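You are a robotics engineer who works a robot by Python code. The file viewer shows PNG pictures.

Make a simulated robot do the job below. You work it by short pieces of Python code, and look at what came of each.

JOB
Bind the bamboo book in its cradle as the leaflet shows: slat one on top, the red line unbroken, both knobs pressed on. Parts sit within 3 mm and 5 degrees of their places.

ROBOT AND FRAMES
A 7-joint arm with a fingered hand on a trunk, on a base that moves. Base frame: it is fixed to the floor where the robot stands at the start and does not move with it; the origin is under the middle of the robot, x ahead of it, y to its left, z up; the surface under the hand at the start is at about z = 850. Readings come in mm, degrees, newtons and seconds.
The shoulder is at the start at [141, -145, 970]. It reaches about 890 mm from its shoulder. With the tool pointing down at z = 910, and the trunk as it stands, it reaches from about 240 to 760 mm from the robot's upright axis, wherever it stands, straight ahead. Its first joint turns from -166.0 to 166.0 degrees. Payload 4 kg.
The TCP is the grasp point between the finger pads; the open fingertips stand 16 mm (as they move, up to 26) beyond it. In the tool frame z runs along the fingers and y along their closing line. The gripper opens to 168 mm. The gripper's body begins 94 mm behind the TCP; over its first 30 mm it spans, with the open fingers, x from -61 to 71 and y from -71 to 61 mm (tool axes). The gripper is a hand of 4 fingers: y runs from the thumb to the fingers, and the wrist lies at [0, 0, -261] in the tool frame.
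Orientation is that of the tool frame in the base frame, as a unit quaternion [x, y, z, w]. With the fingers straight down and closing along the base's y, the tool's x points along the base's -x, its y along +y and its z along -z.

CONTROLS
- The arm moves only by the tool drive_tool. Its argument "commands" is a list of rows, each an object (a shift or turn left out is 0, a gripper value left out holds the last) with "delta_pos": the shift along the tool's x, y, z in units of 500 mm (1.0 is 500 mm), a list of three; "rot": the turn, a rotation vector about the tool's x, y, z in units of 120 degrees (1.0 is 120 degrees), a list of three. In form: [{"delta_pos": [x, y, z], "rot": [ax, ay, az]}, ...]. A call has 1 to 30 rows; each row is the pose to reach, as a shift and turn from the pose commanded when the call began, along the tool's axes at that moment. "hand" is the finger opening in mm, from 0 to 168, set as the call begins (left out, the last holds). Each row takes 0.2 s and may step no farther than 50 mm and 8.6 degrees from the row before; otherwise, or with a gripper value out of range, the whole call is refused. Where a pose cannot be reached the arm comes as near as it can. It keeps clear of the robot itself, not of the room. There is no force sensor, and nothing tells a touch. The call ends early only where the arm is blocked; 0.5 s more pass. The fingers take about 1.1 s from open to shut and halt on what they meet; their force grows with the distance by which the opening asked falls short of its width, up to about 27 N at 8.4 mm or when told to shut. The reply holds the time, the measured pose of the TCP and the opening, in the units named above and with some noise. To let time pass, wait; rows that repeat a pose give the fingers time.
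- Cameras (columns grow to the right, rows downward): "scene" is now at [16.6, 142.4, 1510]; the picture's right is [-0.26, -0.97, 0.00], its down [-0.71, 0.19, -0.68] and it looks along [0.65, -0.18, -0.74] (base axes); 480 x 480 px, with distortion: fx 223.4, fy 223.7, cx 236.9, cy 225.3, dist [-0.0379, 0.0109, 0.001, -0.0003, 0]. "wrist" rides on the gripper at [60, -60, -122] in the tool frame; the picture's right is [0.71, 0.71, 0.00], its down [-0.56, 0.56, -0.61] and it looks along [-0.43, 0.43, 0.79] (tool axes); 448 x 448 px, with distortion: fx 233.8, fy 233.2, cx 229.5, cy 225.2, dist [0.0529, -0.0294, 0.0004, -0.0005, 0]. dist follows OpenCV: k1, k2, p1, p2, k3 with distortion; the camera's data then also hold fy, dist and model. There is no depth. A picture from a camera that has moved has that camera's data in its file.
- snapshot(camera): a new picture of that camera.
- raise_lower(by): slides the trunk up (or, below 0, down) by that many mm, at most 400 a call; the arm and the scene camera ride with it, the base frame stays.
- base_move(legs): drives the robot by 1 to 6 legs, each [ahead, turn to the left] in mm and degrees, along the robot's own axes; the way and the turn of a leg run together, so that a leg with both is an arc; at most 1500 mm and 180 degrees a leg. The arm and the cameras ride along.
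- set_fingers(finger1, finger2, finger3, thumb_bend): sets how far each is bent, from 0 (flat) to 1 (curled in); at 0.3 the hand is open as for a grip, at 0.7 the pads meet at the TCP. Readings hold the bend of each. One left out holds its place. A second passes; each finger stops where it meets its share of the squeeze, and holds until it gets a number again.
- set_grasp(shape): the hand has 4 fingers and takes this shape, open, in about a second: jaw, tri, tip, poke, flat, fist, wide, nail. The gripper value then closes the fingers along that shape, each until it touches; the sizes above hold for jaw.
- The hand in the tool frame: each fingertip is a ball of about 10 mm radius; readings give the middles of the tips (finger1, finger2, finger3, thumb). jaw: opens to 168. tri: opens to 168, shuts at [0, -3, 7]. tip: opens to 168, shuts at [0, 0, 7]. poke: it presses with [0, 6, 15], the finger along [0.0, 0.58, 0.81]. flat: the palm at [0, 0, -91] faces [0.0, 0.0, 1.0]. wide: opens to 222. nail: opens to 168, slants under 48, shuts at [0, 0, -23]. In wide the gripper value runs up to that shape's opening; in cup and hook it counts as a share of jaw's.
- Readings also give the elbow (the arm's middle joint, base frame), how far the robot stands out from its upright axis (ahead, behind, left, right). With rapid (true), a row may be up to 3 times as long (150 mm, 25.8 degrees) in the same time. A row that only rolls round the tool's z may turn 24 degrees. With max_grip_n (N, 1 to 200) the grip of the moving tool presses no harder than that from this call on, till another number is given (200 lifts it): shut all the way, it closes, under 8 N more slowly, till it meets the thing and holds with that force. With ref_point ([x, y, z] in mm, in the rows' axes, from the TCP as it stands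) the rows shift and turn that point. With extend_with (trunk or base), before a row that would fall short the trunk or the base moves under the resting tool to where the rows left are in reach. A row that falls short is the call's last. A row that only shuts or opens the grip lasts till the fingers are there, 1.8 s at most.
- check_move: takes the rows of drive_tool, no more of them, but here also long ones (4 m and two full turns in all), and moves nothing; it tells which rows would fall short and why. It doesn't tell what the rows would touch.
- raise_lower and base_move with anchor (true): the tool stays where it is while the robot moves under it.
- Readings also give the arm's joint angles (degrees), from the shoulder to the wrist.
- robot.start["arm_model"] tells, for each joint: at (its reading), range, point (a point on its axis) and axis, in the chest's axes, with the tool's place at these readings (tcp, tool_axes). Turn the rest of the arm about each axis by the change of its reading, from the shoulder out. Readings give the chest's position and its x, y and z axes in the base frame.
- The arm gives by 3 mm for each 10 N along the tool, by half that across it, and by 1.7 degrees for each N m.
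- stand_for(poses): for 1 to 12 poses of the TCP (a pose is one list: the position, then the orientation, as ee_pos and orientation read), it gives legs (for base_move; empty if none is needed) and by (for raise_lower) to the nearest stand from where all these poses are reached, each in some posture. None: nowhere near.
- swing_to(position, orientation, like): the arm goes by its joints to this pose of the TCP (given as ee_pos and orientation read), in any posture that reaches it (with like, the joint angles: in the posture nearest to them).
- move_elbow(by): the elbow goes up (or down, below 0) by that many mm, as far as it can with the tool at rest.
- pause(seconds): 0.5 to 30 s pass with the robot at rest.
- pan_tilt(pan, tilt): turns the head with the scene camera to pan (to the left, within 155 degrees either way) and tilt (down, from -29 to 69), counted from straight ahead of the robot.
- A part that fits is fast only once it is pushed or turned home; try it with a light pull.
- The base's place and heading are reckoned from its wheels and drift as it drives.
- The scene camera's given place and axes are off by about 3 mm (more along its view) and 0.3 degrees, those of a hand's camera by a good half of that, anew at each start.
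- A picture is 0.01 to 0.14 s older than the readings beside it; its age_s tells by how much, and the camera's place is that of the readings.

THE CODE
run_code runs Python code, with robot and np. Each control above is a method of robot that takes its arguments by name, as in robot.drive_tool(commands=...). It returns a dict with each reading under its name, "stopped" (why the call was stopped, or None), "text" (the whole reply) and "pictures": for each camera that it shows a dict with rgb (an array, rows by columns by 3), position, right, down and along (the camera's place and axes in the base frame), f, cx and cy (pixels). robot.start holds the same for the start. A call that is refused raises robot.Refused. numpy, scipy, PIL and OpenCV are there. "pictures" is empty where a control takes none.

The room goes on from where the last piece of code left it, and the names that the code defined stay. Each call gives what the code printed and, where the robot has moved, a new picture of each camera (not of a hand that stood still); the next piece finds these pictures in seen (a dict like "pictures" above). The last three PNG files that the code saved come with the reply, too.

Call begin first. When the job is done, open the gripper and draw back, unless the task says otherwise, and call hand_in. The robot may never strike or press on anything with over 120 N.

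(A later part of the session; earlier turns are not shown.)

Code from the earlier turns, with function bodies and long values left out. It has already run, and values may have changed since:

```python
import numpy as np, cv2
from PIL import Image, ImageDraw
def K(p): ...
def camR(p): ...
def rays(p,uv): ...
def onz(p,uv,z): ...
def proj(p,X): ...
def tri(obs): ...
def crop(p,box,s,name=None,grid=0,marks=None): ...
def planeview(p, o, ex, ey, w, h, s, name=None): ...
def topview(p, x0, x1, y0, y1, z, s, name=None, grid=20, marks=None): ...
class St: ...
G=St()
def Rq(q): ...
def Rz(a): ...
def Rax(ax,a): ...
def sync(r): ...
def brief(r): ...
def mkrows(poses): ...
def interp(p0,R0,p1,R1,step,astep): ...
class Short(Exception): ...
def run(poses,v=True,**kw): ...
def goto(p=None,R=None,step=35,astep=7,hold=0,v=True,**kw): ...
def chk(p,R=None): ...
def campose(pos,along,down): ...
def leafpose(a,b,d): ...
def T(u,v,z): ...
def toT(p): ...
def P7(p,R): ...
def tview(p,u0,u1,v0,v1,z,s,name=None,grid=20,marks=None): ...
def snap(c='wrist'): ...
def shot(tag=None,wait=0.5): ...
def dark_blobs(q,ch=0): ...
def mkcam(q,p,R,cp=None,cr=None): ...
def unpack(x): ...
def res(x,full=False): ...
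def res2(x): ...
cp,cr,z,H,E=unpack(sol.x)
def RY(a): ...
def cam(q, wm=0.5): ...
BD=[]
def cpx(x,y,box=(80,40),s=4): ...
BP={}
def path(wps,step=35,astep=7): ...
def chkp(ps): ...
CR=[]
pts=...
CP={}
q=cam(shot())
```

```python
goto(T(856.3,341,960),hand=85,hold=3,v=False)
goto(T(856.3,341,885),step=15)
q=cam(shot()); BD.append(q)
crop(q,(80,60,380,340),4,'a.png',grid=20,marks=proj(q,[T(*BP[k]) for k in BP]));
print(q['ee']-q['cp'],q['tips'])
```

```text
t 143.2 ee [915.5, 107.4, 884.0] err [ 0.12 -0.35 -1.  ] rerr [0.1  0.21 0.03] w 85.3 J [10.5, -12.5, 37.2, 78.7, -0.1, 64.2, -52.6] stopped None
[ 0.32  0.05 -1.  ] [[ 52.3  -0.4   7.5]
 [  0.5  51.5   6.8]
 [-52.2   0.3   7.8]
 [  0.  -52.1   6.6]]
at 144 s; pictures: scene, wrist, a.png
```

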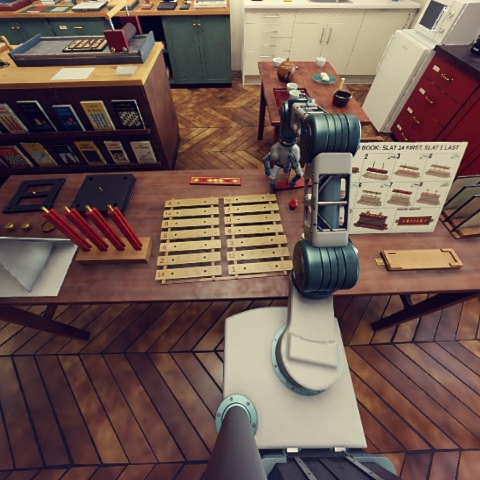

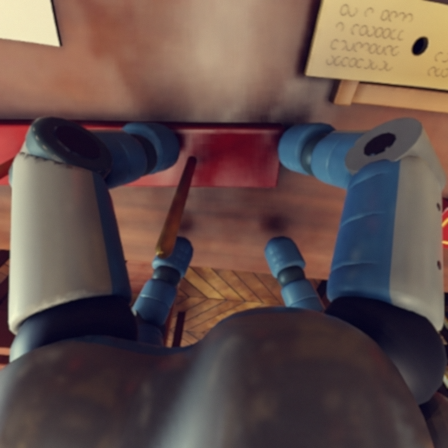

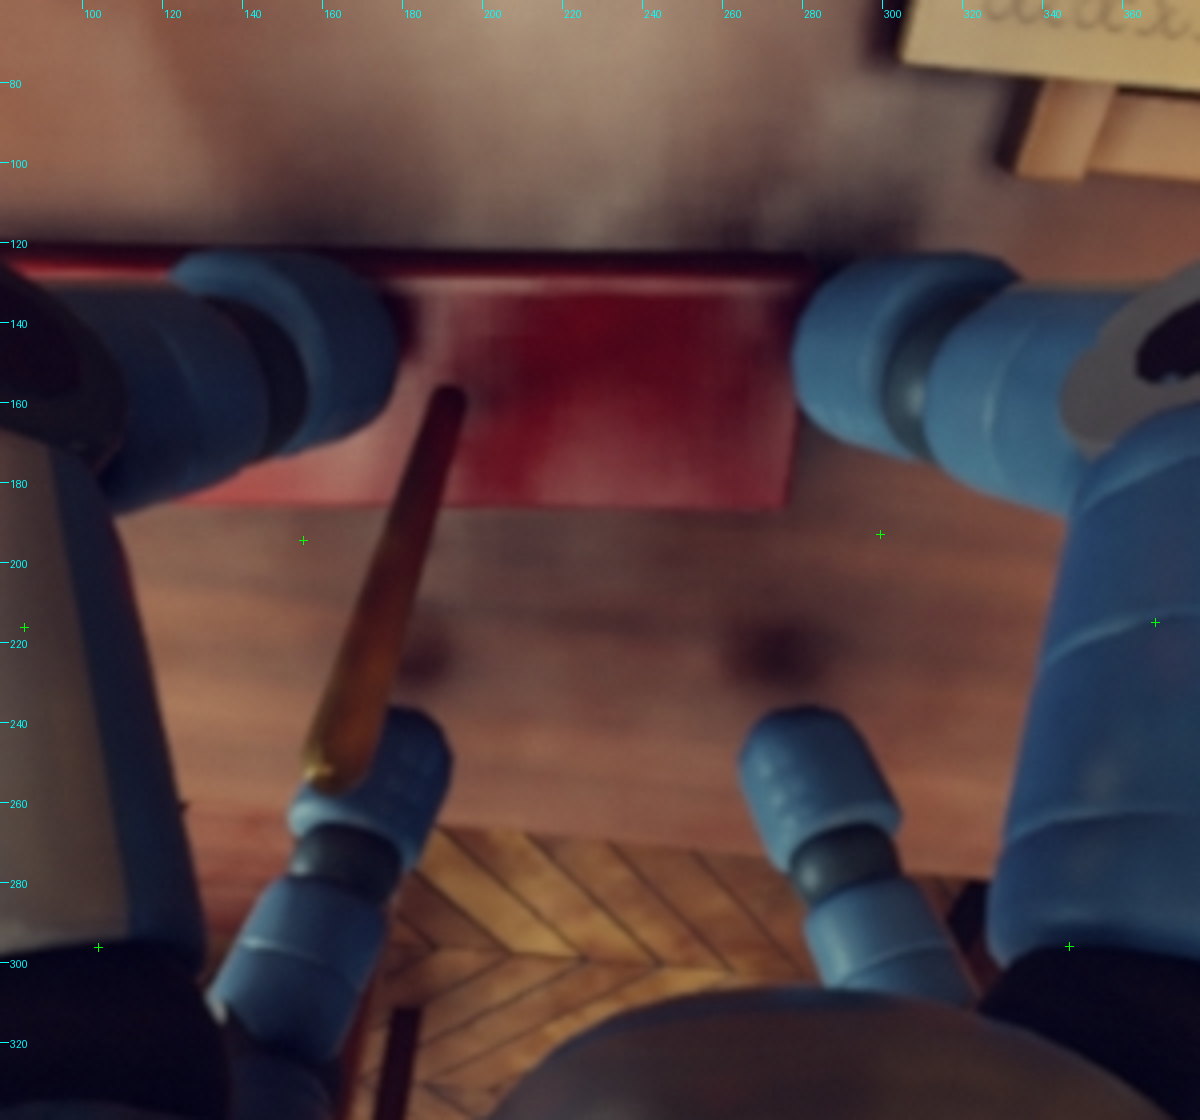

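```python
print('slat10 hole',toT(onz(q,(420,45),865.3)),H[27])
print('foot',toT(onz(q,cpx(450,400,(80,60)),862.5)),'tip',toT(onz(q,cpx(320,772,(80,60)),947)),'corner',toT(onz(q,cpx(785,508,(80,60)),862.5)),'edge',toT(onz(q,[cpx(200,505,(80,60)),cpx(50,272,(80,60)),cpx(750,282,(80,60))],862.5)))
print('leaflet corner',toT(onz(q,(62,46),852)),toT(onz(BD[3],(137,44),852)))
crop(seen['scene'],(240,120,340,220),10,'a.png');
crop(q,(0,0,448,448),2.5,'b.png');
```

```text
slat10 hole [759.97 417.04 865.3 ] [760.7  415.89]
foot [834.87 314.14 862.5 ] tip [834.54 313.12 947.  ] corner [844.8  372.24 862.5 ] edge [[860.7  273.57 862.5 ]
 [825.46 256.21 862.5 ]
 [809.68 356.46 862.5 ]]
leaflet corner [789.77 243.49 852.  ] [789.44 243.37 852.  ]
at 144 s; pictures: a.png, b.png
```

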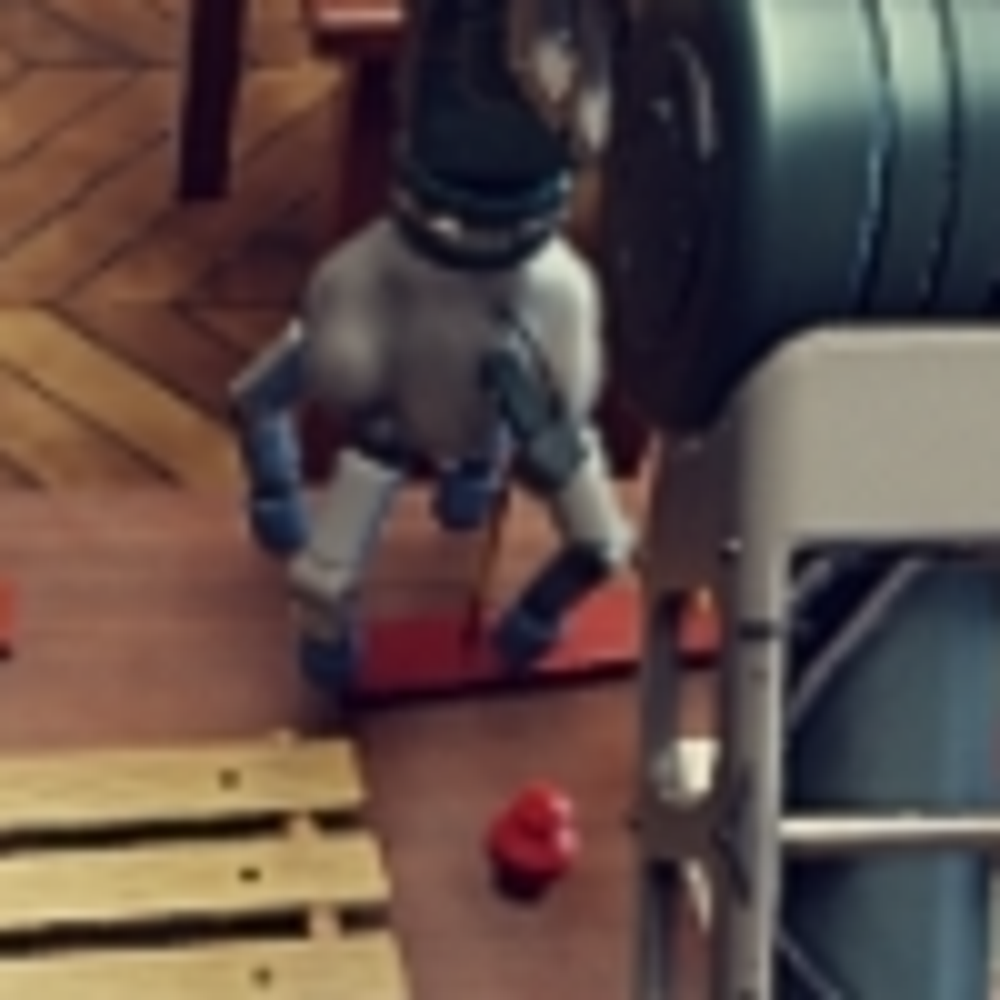

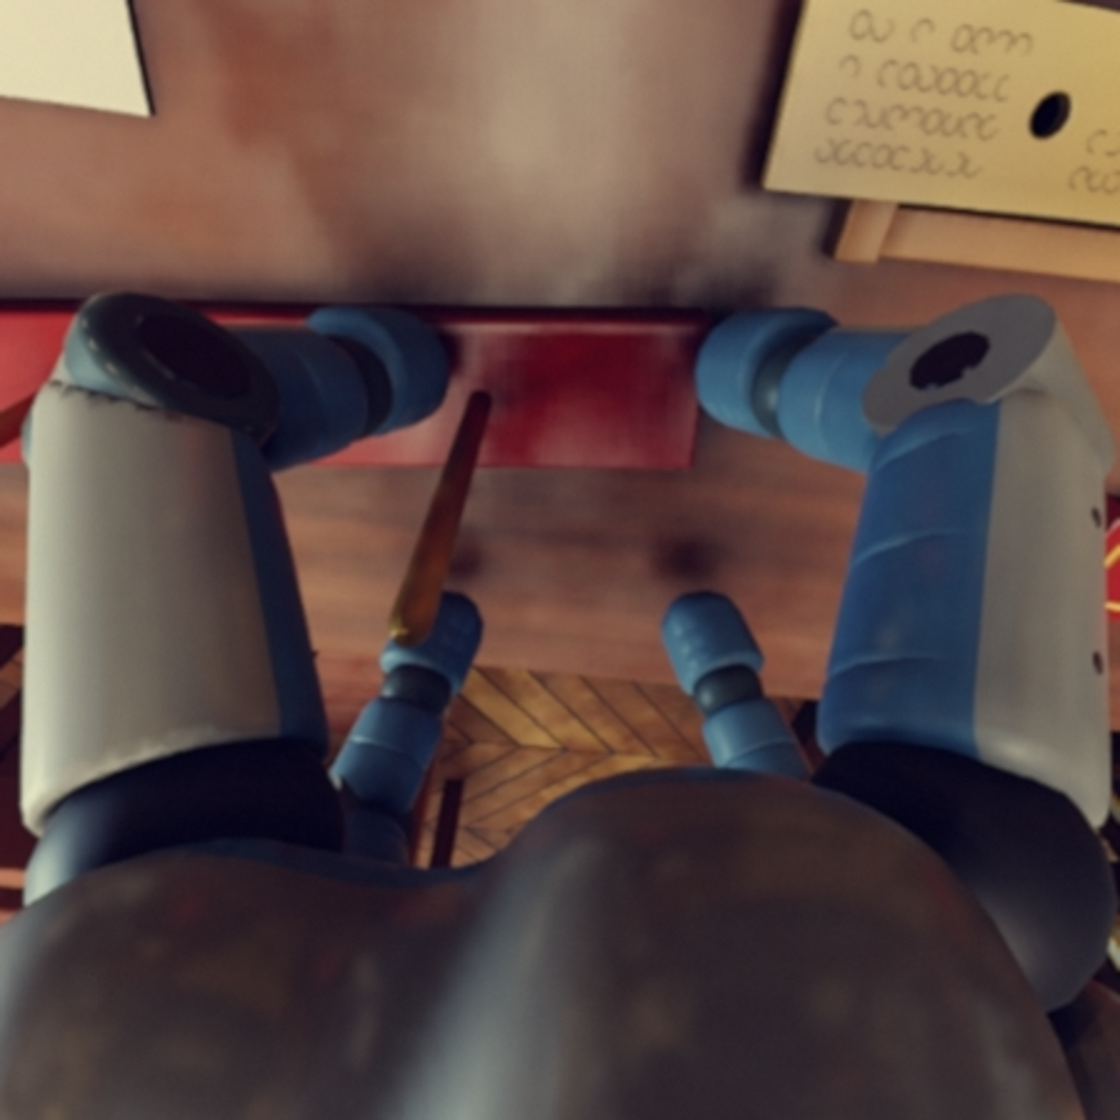

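```python
goto(T(856.3,341,985),step=20,v=False)
goto(T(856,350,990),RY(-30),v=False)
goto(T(856,350,990),RY(-81),hand=140)
q=cam(shot()); BD.append(q)
crop(q,(60,40,380,340),4,'a.png',grid=20);
```

```text
t 148.8 ee [918.4, 116.4, 987.9] err [ 0.98 -0.12 -2.1 ] rerr [0.07 0.15 0.26] w 139.4 J [-2.9, 4.5, 32.0, 65.8, -0.5, 82.4, 34.3] stopped None
at 149 s; pictures: scene, wrist, a.png
```

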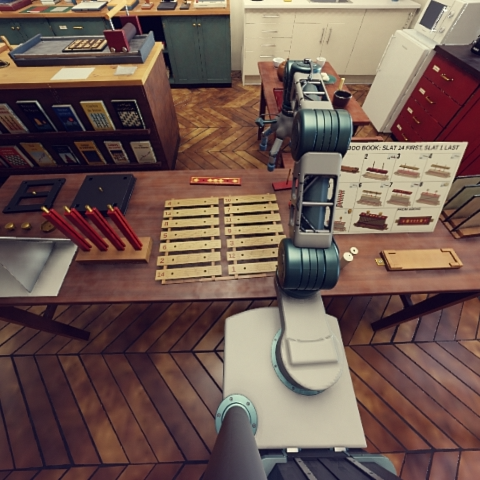

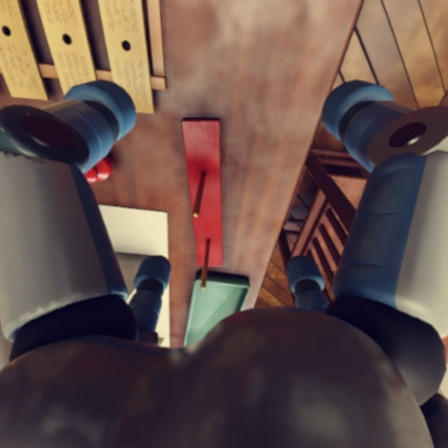

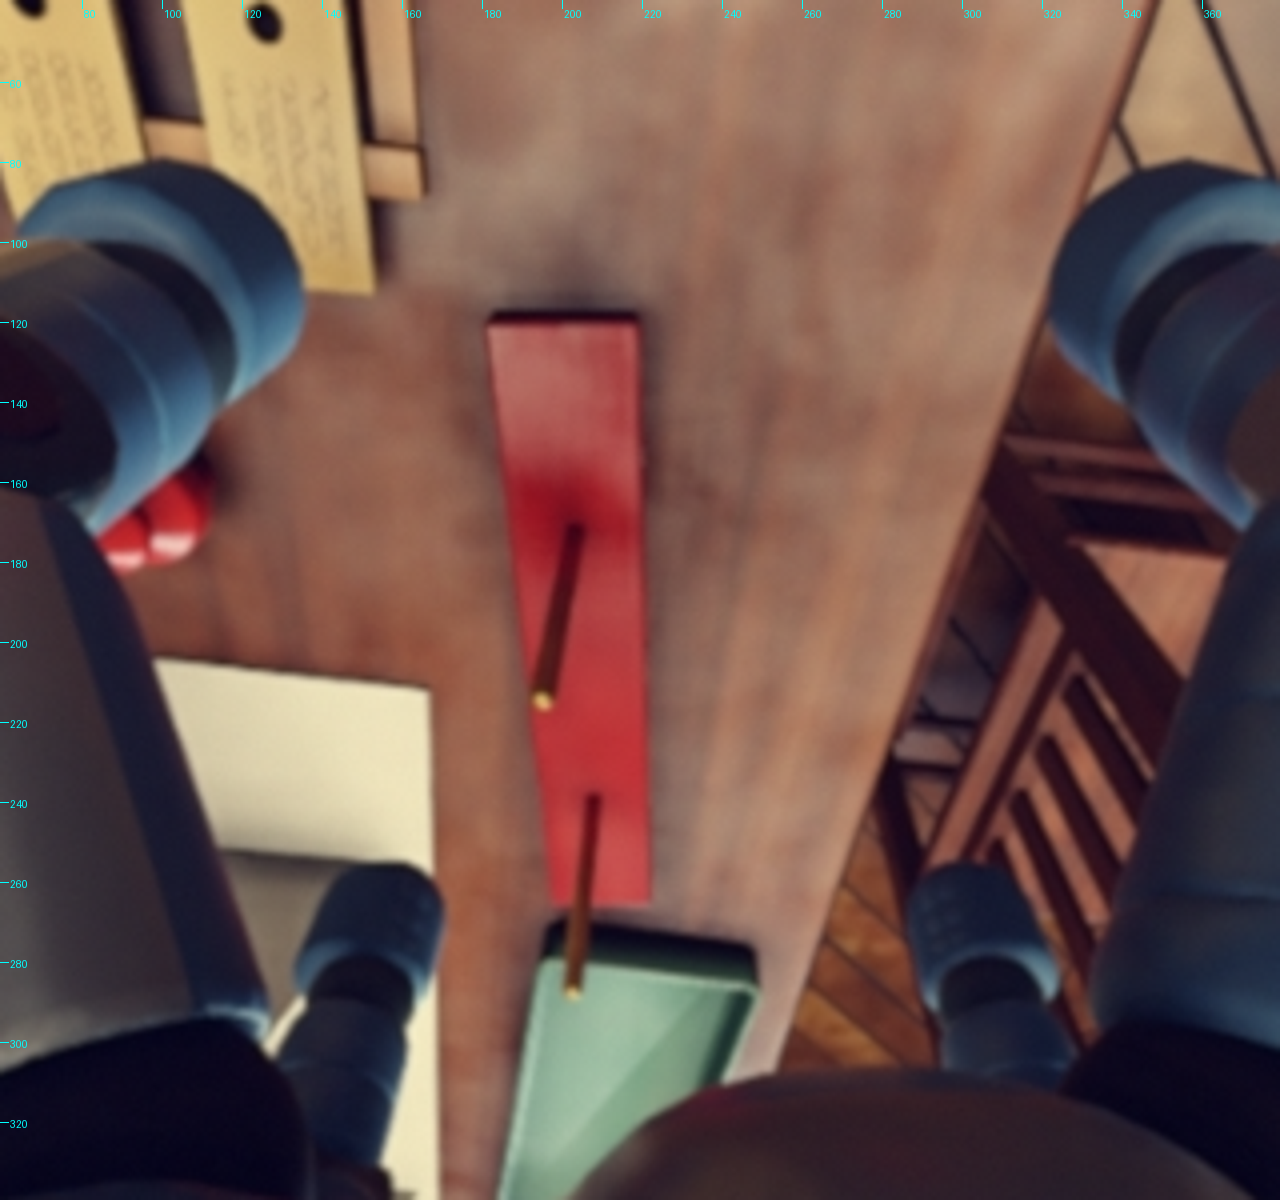

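```python
bx=(60,40)
c=toT(onz(q,[cpx(487,324,bx),cpx(640,323,bx),cpx(652,905,bx),cpx(553,905,bx)],862.5)); print(c,c.mean(0))
t=toT(onz(q,[cpx(542,700,bx),cpx(573,993,bx)],947)); f=toT(onz(q,[cpx(575,529,bx),cpx(594,797,bx)],862.5)); print(t,f)
def ang(a,b): return np.degrees(np.arctan2(-(a[0]-b[0]),a[1]-b[1]))
print(ang(*t),ang(*f),ang(c[:2].mean(0),c[2:].mean(0)),np.linalg.norm(c[0]-c[1]),np.linalg.norm(c[:2].mean(0)-c[2:].mean(0)))
th=8.8; ctr=(t.mean(0)+f.mean(0))/2
ax=np.array([-np.sin(np.radians(th)),np.cos(np.radians(th))])
g=ctr[:2]+35*ax; print(g)
goto(T(*g,975),RY(th-90),hand=85,hold=2,v=False)
goto(T(*g,890),step=15)
q=cam(shot()); BD.append(q)
crop(q,(60,20,380,340),4,'a.png',grid=20,marks=proj(q,[T(*x) for x in np.r_[c,t,f]]));
```

```text
[[806.37 364.6  862.5 ]
 [843.69 371.09 862.5 ]
 [876.8  161.54 862.5 ]
 [838.87 155.39 862.5 ]] [841.43 263.16 862.5 ]
[[833.18 313.87 947.  ]
 [849.02 214.74 947.  ]] [[832.71 313.85 862.5 ]
 [848.66 213.45 862.5 ]]
9.078297059547813 9.026362534019512 8.903969574778216 37.8882051118725 211.9338410205355
[835.54 298.56]
t 152.2 ee [884.1, 70.4, 889.7] err [-0.24 -1.74 -0.3 ] rerr [0.03 0.25 0.46] w 84.7 J [0.1, 7.3, 32.3, 85.4, -0.1, 62.5, 28.1] stopped None
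at 153 s; pictures: scene, wrist, a.png
```

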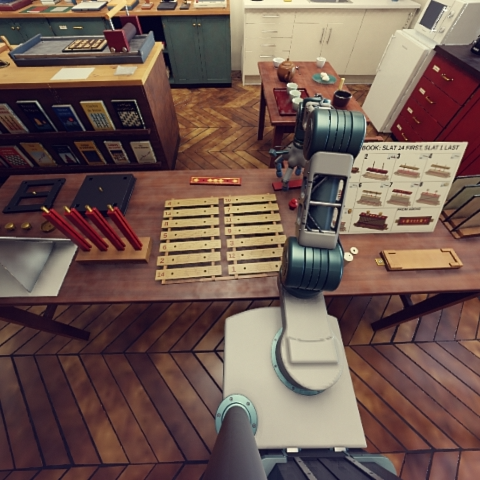

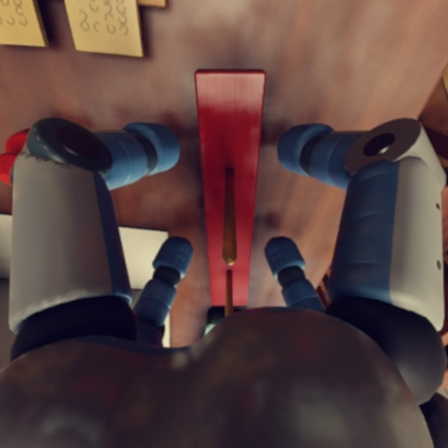

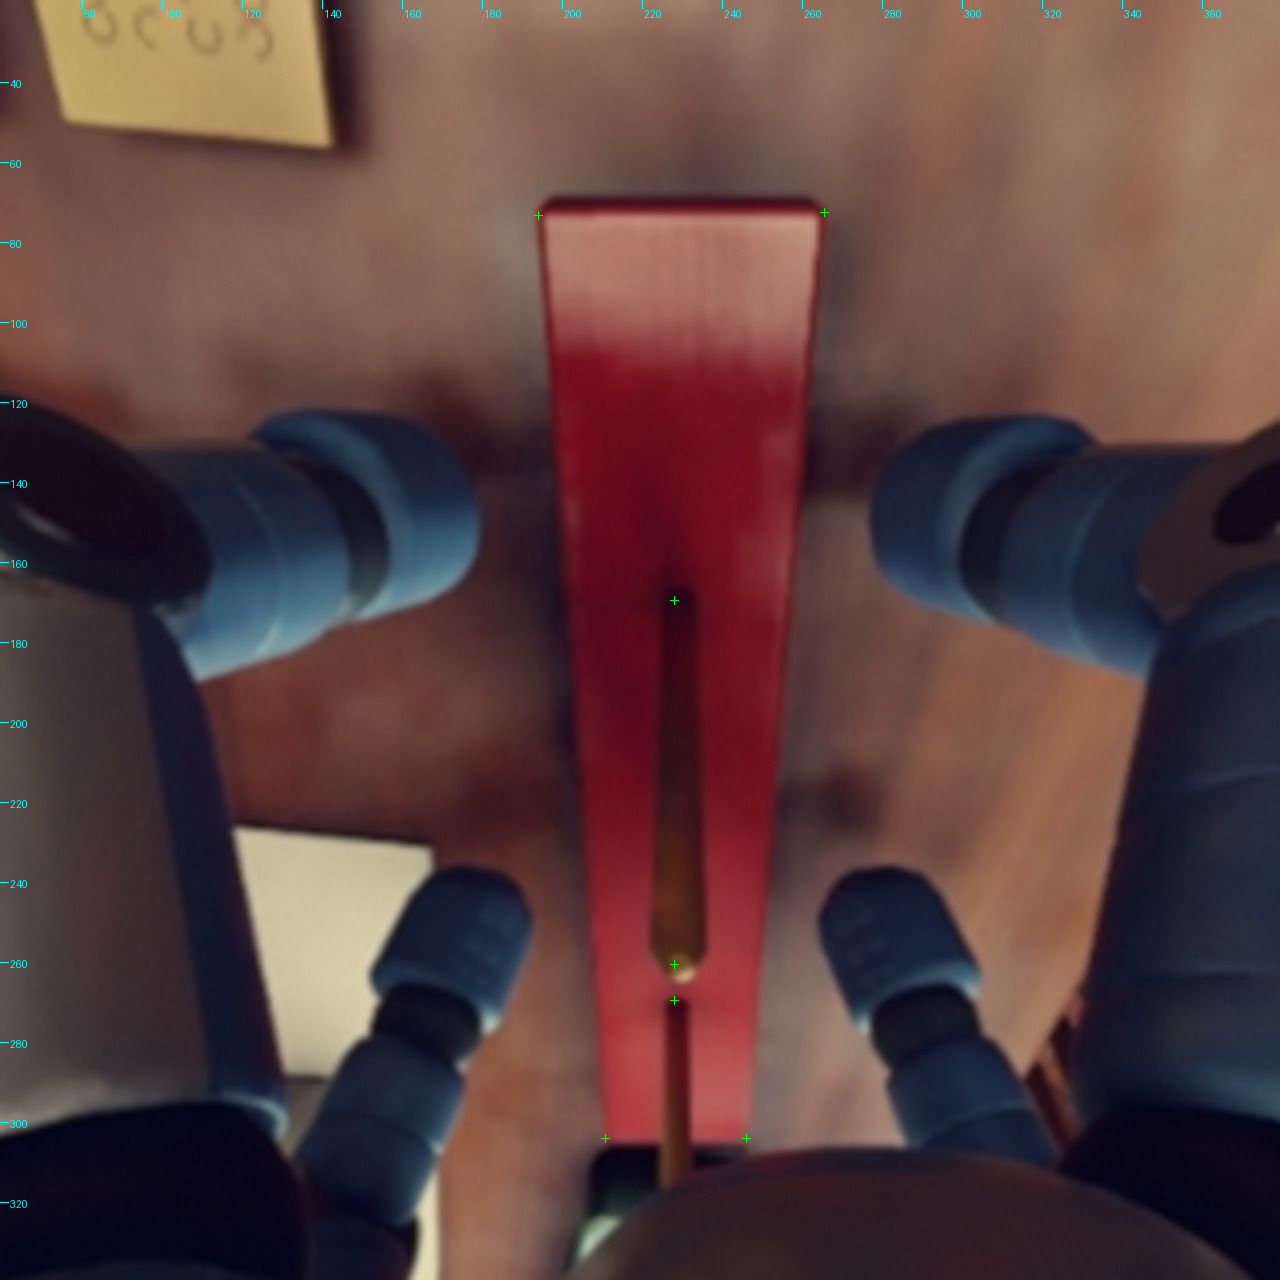

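```python
g2=g+np.array([0.5,0.0])
goto(T(*g2,871),step=8,hand=74,hold=2)
q0=cam(shot()); print(q0['tips'])
r=goto(hand=0,max_grip_n=14,hold=6); print(r['fingertips'],r['bend'])
q1=cam(shot())
goto(T(*g2,895),step=8)
q2=cam(shot()); print(q2['tips'],q2['w'])
Image.fromarray(np.hstack([np.array(crop(x,(150,50,310,330),3)) for x in (q0,q1,q2)])).save('a.png')
```

```text
t 153.7 ee [883.2, 72.4, 870.1] err [-1.63  0.39 -0.9 ] rerr [0.03 0.25 0.46] w 72.9 J [0.0, 7.4, 33.9, 87.0, -0.1, 59.3, 28.1] stopped None
[[ 45.4  -0.2   7.1]
 [  0.7  46.    6.6]
 [-45.9  -0.1   6.5]
 [  0.4 -46.1   7.4]]
t 156.6 ee [883.3, 72.5, 869.8] err [-1.53  0.49 -1.2 ] rerr [0.07 0.15 0.46] w 56.1 J [0.0, 7.4, 34.0, 86.9, -0.2, 59.3, 28.2] stopped None
[[37.0, -0.1, 5.5], [0.1, 37.8, 6.0], [-36.5, 0.4, 5.7], [-0.1, -35.2, 5.6]] [0.57, 0.57, 0.58, 0.57]
t 158.1 ee [883.4, 71.6, 894.1] err [-1.43 -0.41 -0.9 ] rerr [0.07 0.15 0.46] w 55.9 J [0.1, 7.3, 31.9, 85.2, -0.2, 63.1, 28.3] stopped None
[[ 37.   -0.1   5.5]
 [  0.1  37.8   6. ]
 [-36.5   0.4   5.7]
 [ -0.1 -35.2   5.6]] 55.9
at 159 s; pictures: scene, wrist, a.png
```

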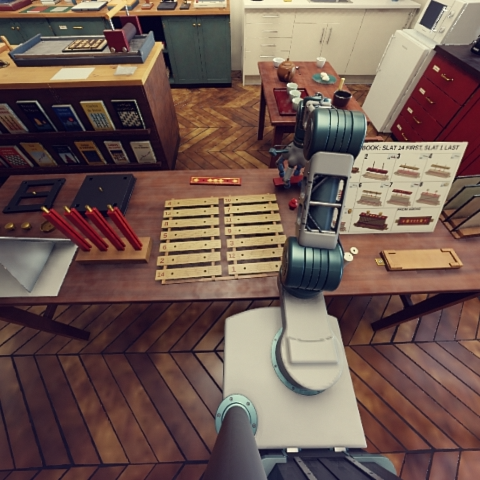

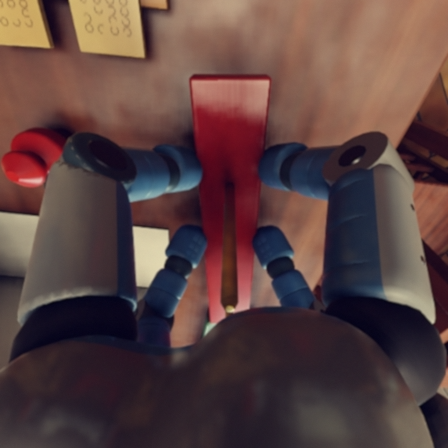

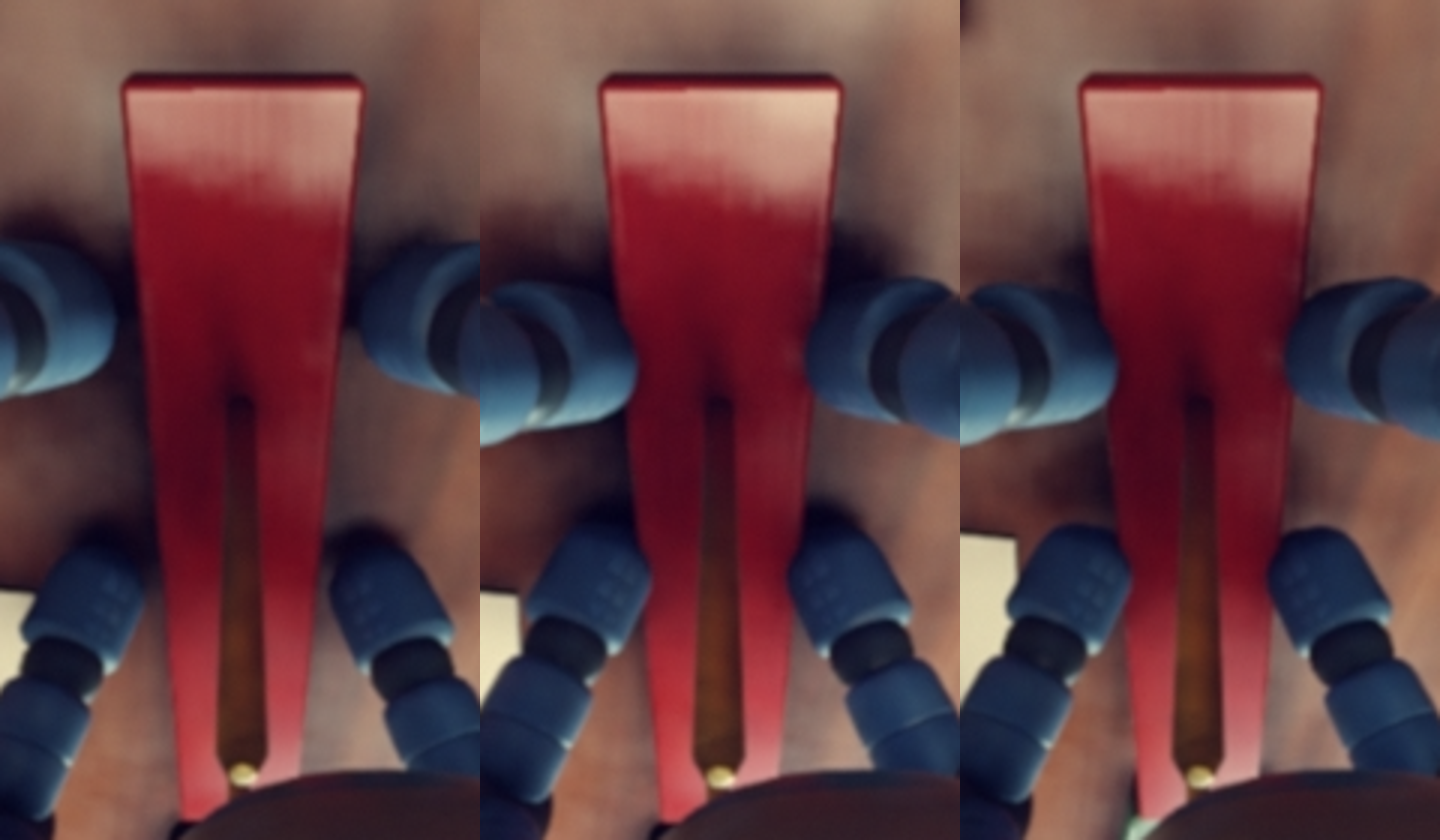

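```python
goto(T(*g2,930),step=12,v=False)
ps=path([(T(820,420,990),RY(-84)),(T(700,430,1090),RY(-89))],20); print(chkp(ps)); run(ps)
ps=path([(T(595,400,1100),RY(-89)),(T(580,220,1100),RY(-89)),(T(496,-37,1020),RY(-89))],22); print(len(ps),chkp(ps)); run(ps)
goto(T(495.3,-37.6,905),step=15)
q3=cam(shot()); print(q3['tips'],q3['w'])
crop(q3,(100,0,360,340),4,'a.png',grid=20,marks=proj(q3,[T(*x) for x in CP.values()]));
```

```text
every row is in reach
t 163.0 ee [787.6, 234.0, 1088.2] err [ 0.16 -0.17 -1.8 ] rerr [-0.03  0.11  0.1 ] w 56.4 J [-11.3, 4.4, -3.4, 93.2, -4.1, 90.2, 54.4] stopped None
27 every row is in reach
t 168.9 ee [471.9, -164.5, 1017.8] err [ 2.38 -0.39 -2.2 ] rerr [0.33 0.09 0.1 ] w 56.5 J [48.9, 10.4, -1.9, 105.6, 0.0, 76.6, -16.0] stopped None
t 171.0 ee [470.4, -167.2, 903.9] err [ 1.71 -2.69 -1.1 ] rerr [0.22 0.06 0.21] w 56.5 J [48.4, 11.5, 5.8, 121.1, 0.1, 53.4, -16.7] stopped None
[[ 37.   -0.1   5.5]
 [  0.3  35.5   6.2]
 [-36.5   0.4   5.7]
 [ -0.3 -35.9   6. ]] 56.5
at 171 s; pictures: scene, wrist, a.png
```

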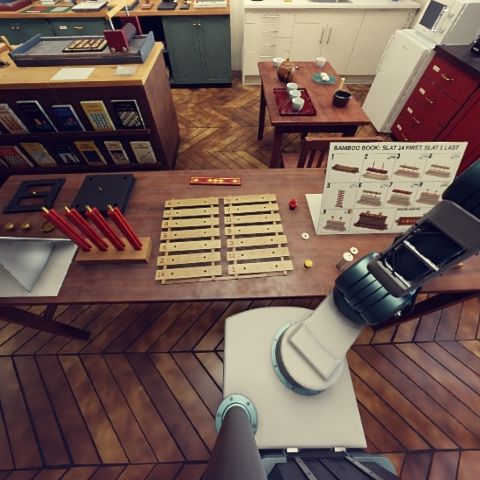

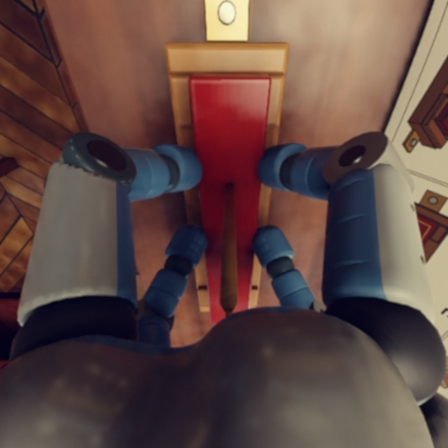

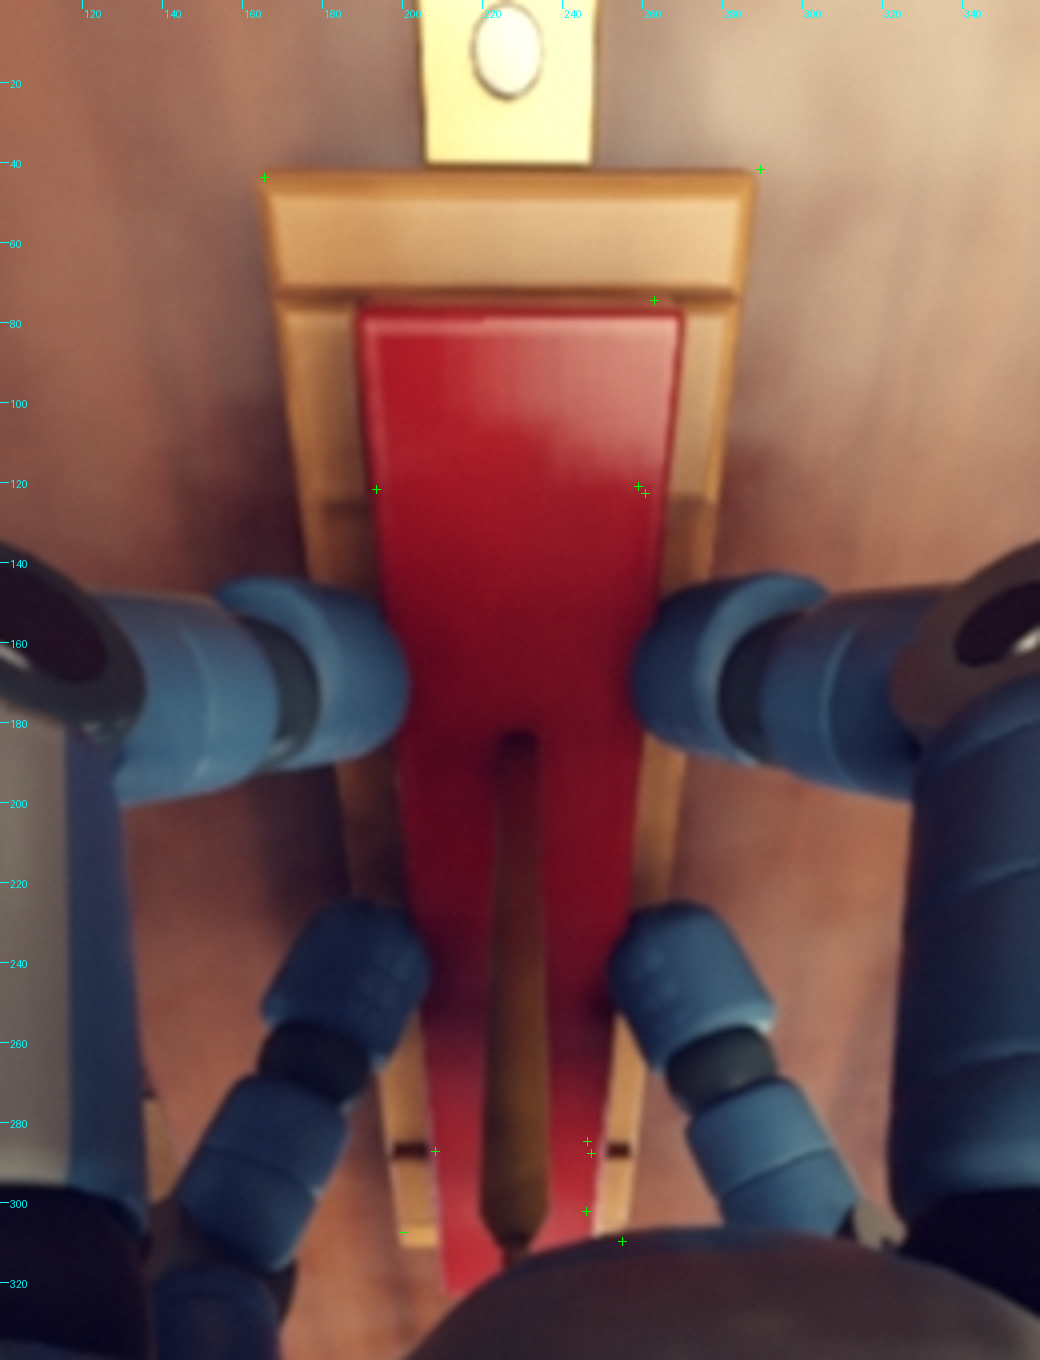

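```python
bx=(100,0)
zb=q3['ee'][2]-9
b=toT(onz(q3,[cpx(356,311,bx),cpx(687,311,bx),cpx(445,1293,bx),cpx(425,1100,bx),cpx(611,1100,bx),cpx(520,746,bx)],zb)); print(b)
c=toT(onz(q3,[cpx(261,170,bx),cpx(758,170,bx),cpx(399,1247,bx),cpx(391,1158,bx),cpx(634,1158,bx),cpx(520,297,bx)],874.5)); print(c)
print('board L',b[:2].mean(0),'w',np.linalg.norm(b[0]-b[1]),'ang',ang(b[:2].mean(0),b[3:5].mean(0)),'len',np.linalg.norm(b[0]-b[2]))
print('cradle L',c[:2].mean(0),'w',np.linalg.norm(c[0]-c[1]),'ang',ang(c[:2].mean(0),c[3:5].mean(0)),'len',np.linalg.norm(c[0]-c[2]))
print('centres',(b[0]+b[2])/2,(c[0]+c[2])/2)
```

```text
[[ 475.81   32.03  895.  ]
 [ 514.78   32.86  895.  ]
 [ 480.17 -184.78  895.  ]
 [ 477.93 -109.33  895.  ]
 [ 517.31 -108.56  895.  ]
 [ 496.28  -24.75  895.  ]]
[[ 462.28   44.53  874.5 ]
 [ 524.86   45.88  874.5 ]
 [ 465.46 -196.8   874.5 ]
 [ 465.63 -156.38  874.5 ]
 [ 528.58 -155.19  874.5 ]
 [ 495.14   31.99  874.5 ]]
board L [495.29  32.45 895.  ] w 38.976691247933836 ang 0.9423626235000883 len 216.86299023333189
cradle L [493.57  45.2  874.5 ] w 62.58736628692919 ang 1.0081173402456038 len 241.34686064018967
centres [477.99 -76.37 895.  ] [463.87 -76.13 874.5 ]
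at 171 s; pictures: none, as the robot has not moved
```

```python
pb=toT(G.p)+np.array([-1.45,-0.85,0])
goto(T(pb[0],pb[1],895),step=4)
q4=cam(shot()); print(q4['ee']-q4['cp'])
crop(q4,(150,20,310,340),4,'a.png',grid=20);
```

```text
t 172.6 ee [467.7, -165.1, 893.1] err [ 0.63 -0.14 -1.9 ] rerr [0.22 0.06 0.1 ] w 56.5 J [48.7, 11.7, 6.9, 121.9, 0.1, 51.4, -17.0] stopped None
[ 0.83 -0.24 -1.8 ]
at 173 s; pictures: scene, wrist, a.png
```

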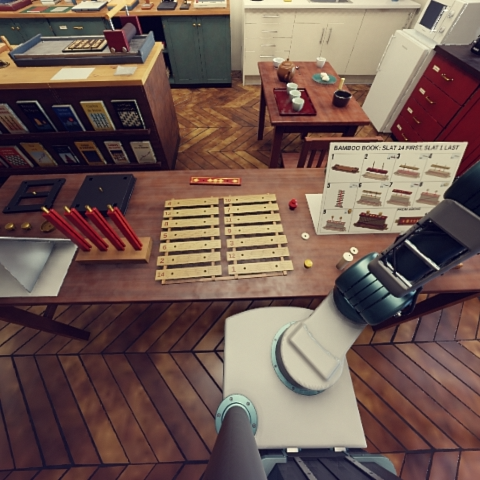

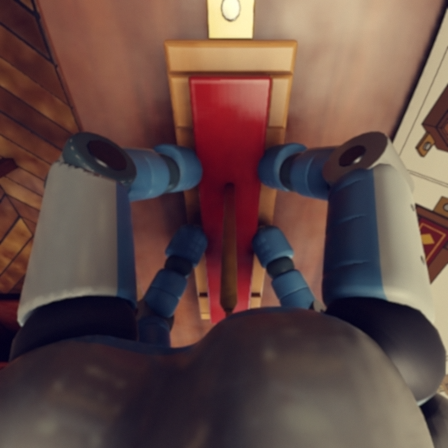

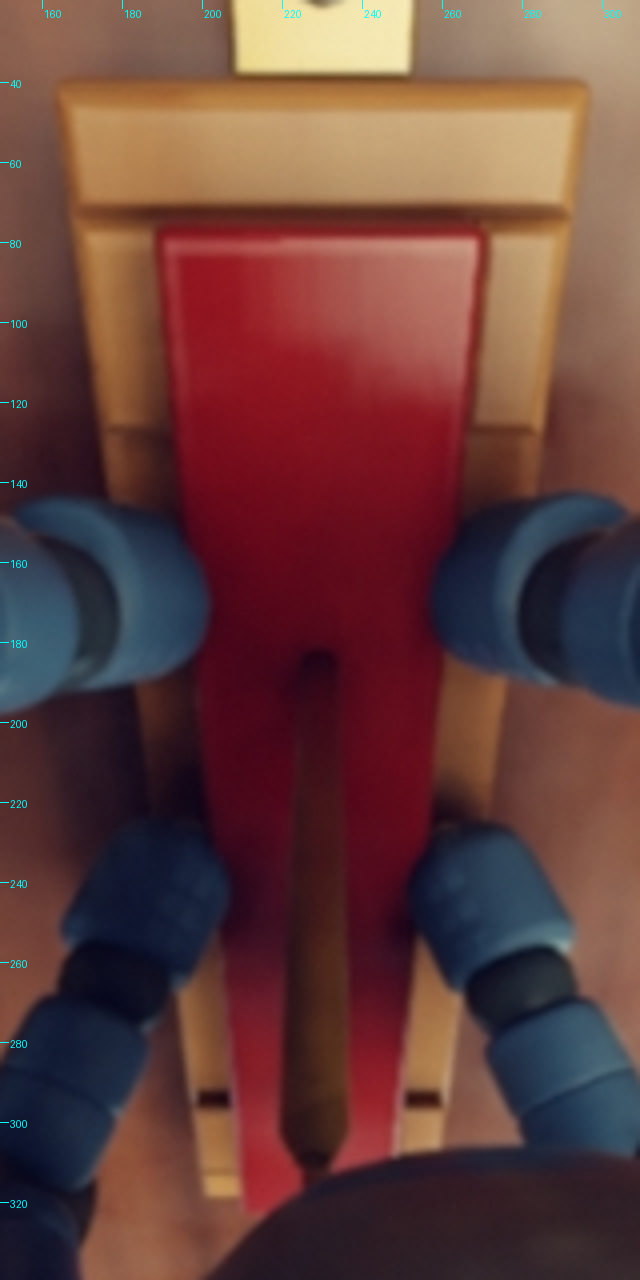

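```python
goto(T(pb[0],pb[1],888),step=2.5)
q5=cam(shot()); print(q5['ee']-q5['cp'],q5['tips'])
Image.fromarray(np.hstack([np.array(crop(x,(150,20,310,340),4,grid=20)) for x in (q4,q5)])).save('a.png')
```

```text
t 174.2 ee [467.8, -166.6, 887.0] err [ 0.73 -1.64 -1.  ] rerr [ 0.08  0.14 -0.04] w 56.0 J [48.6, 11.7, 7.5, 122.4, 0.2, 50.2, -17.0] stopped None
[ 0.73 -1.64 -1.  ] [[ 36.1  -0.3   7. ]
 [ -0.2  37.4   6.3]
 [-36.5   0.4   5.7]
 [  0.  -35.1   6. ]]
at 175 s; pictures: scene, wrist, a.png
```

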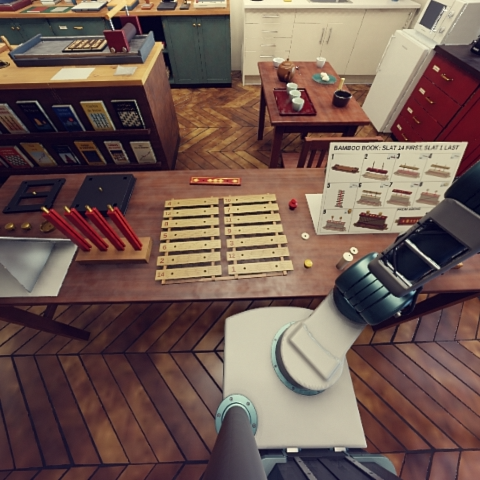

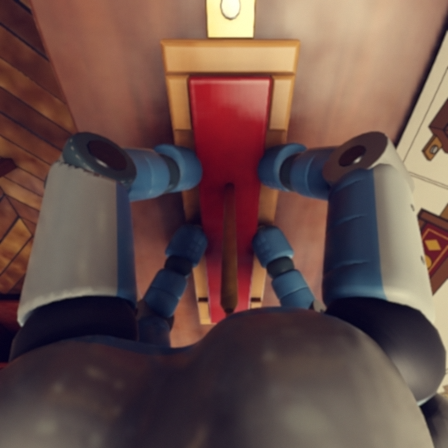

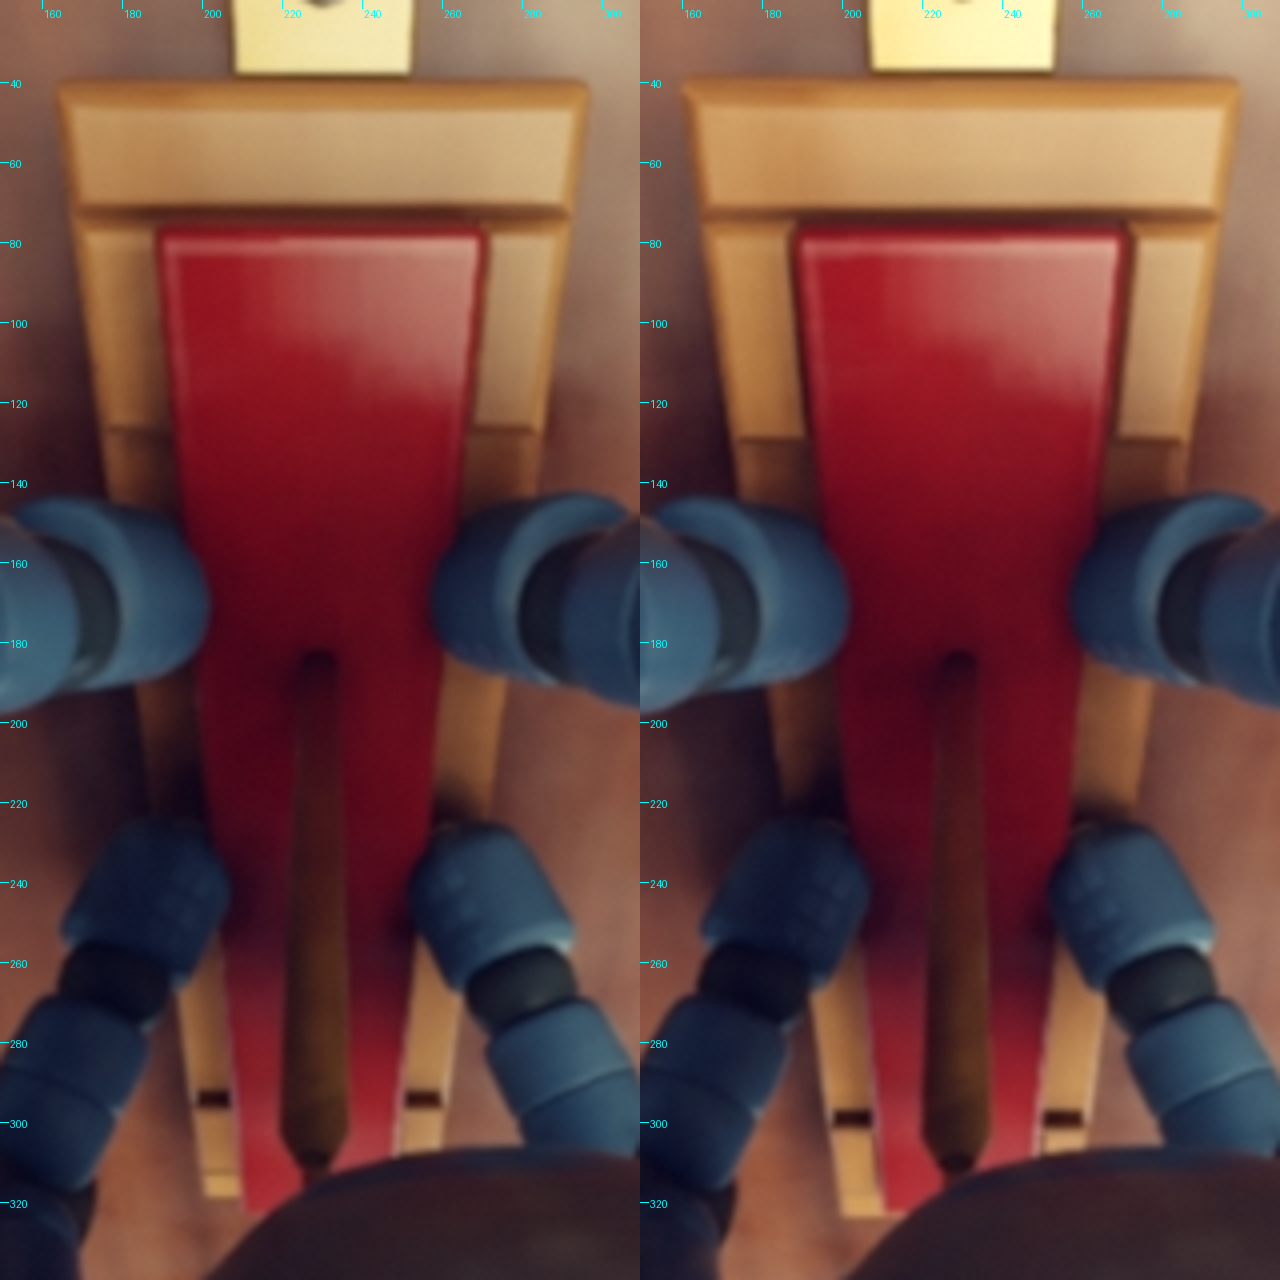

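```python
goto(T(pb[0],pb[1],886.5),step=2.5,v=False)
q6=cam(shot())
goto(hand=68,hold=3,v=False)
q7=cam(shot())
Image.fromarray(np.hstack([np.array(crop(x,(150,20,310,340),4,grid=20)) for x in (q6,q7)])).save('a.png')
goto(T(pb[0],pb[1],1010),step=20,v=False)
PV=[]
for (u,v,z,a) in [(496,-72.6,1010,-45),(496,-72.6,1010,1),(470,-72.6,1010,1),(496,-72.6,1010,45)]:
    goto(T(u,v,z),RY(a),hand=168,v=False); PV.append(cam(shot()))
crop(PV[1],(80,60,380,260),4,'b.png',grid=20);crop(PV[2],(80,60,380,260),4,'c.png',grid=20);
```

```text
at 188 s; pictures: scene, wrist, a.png, b.png, c.png
```

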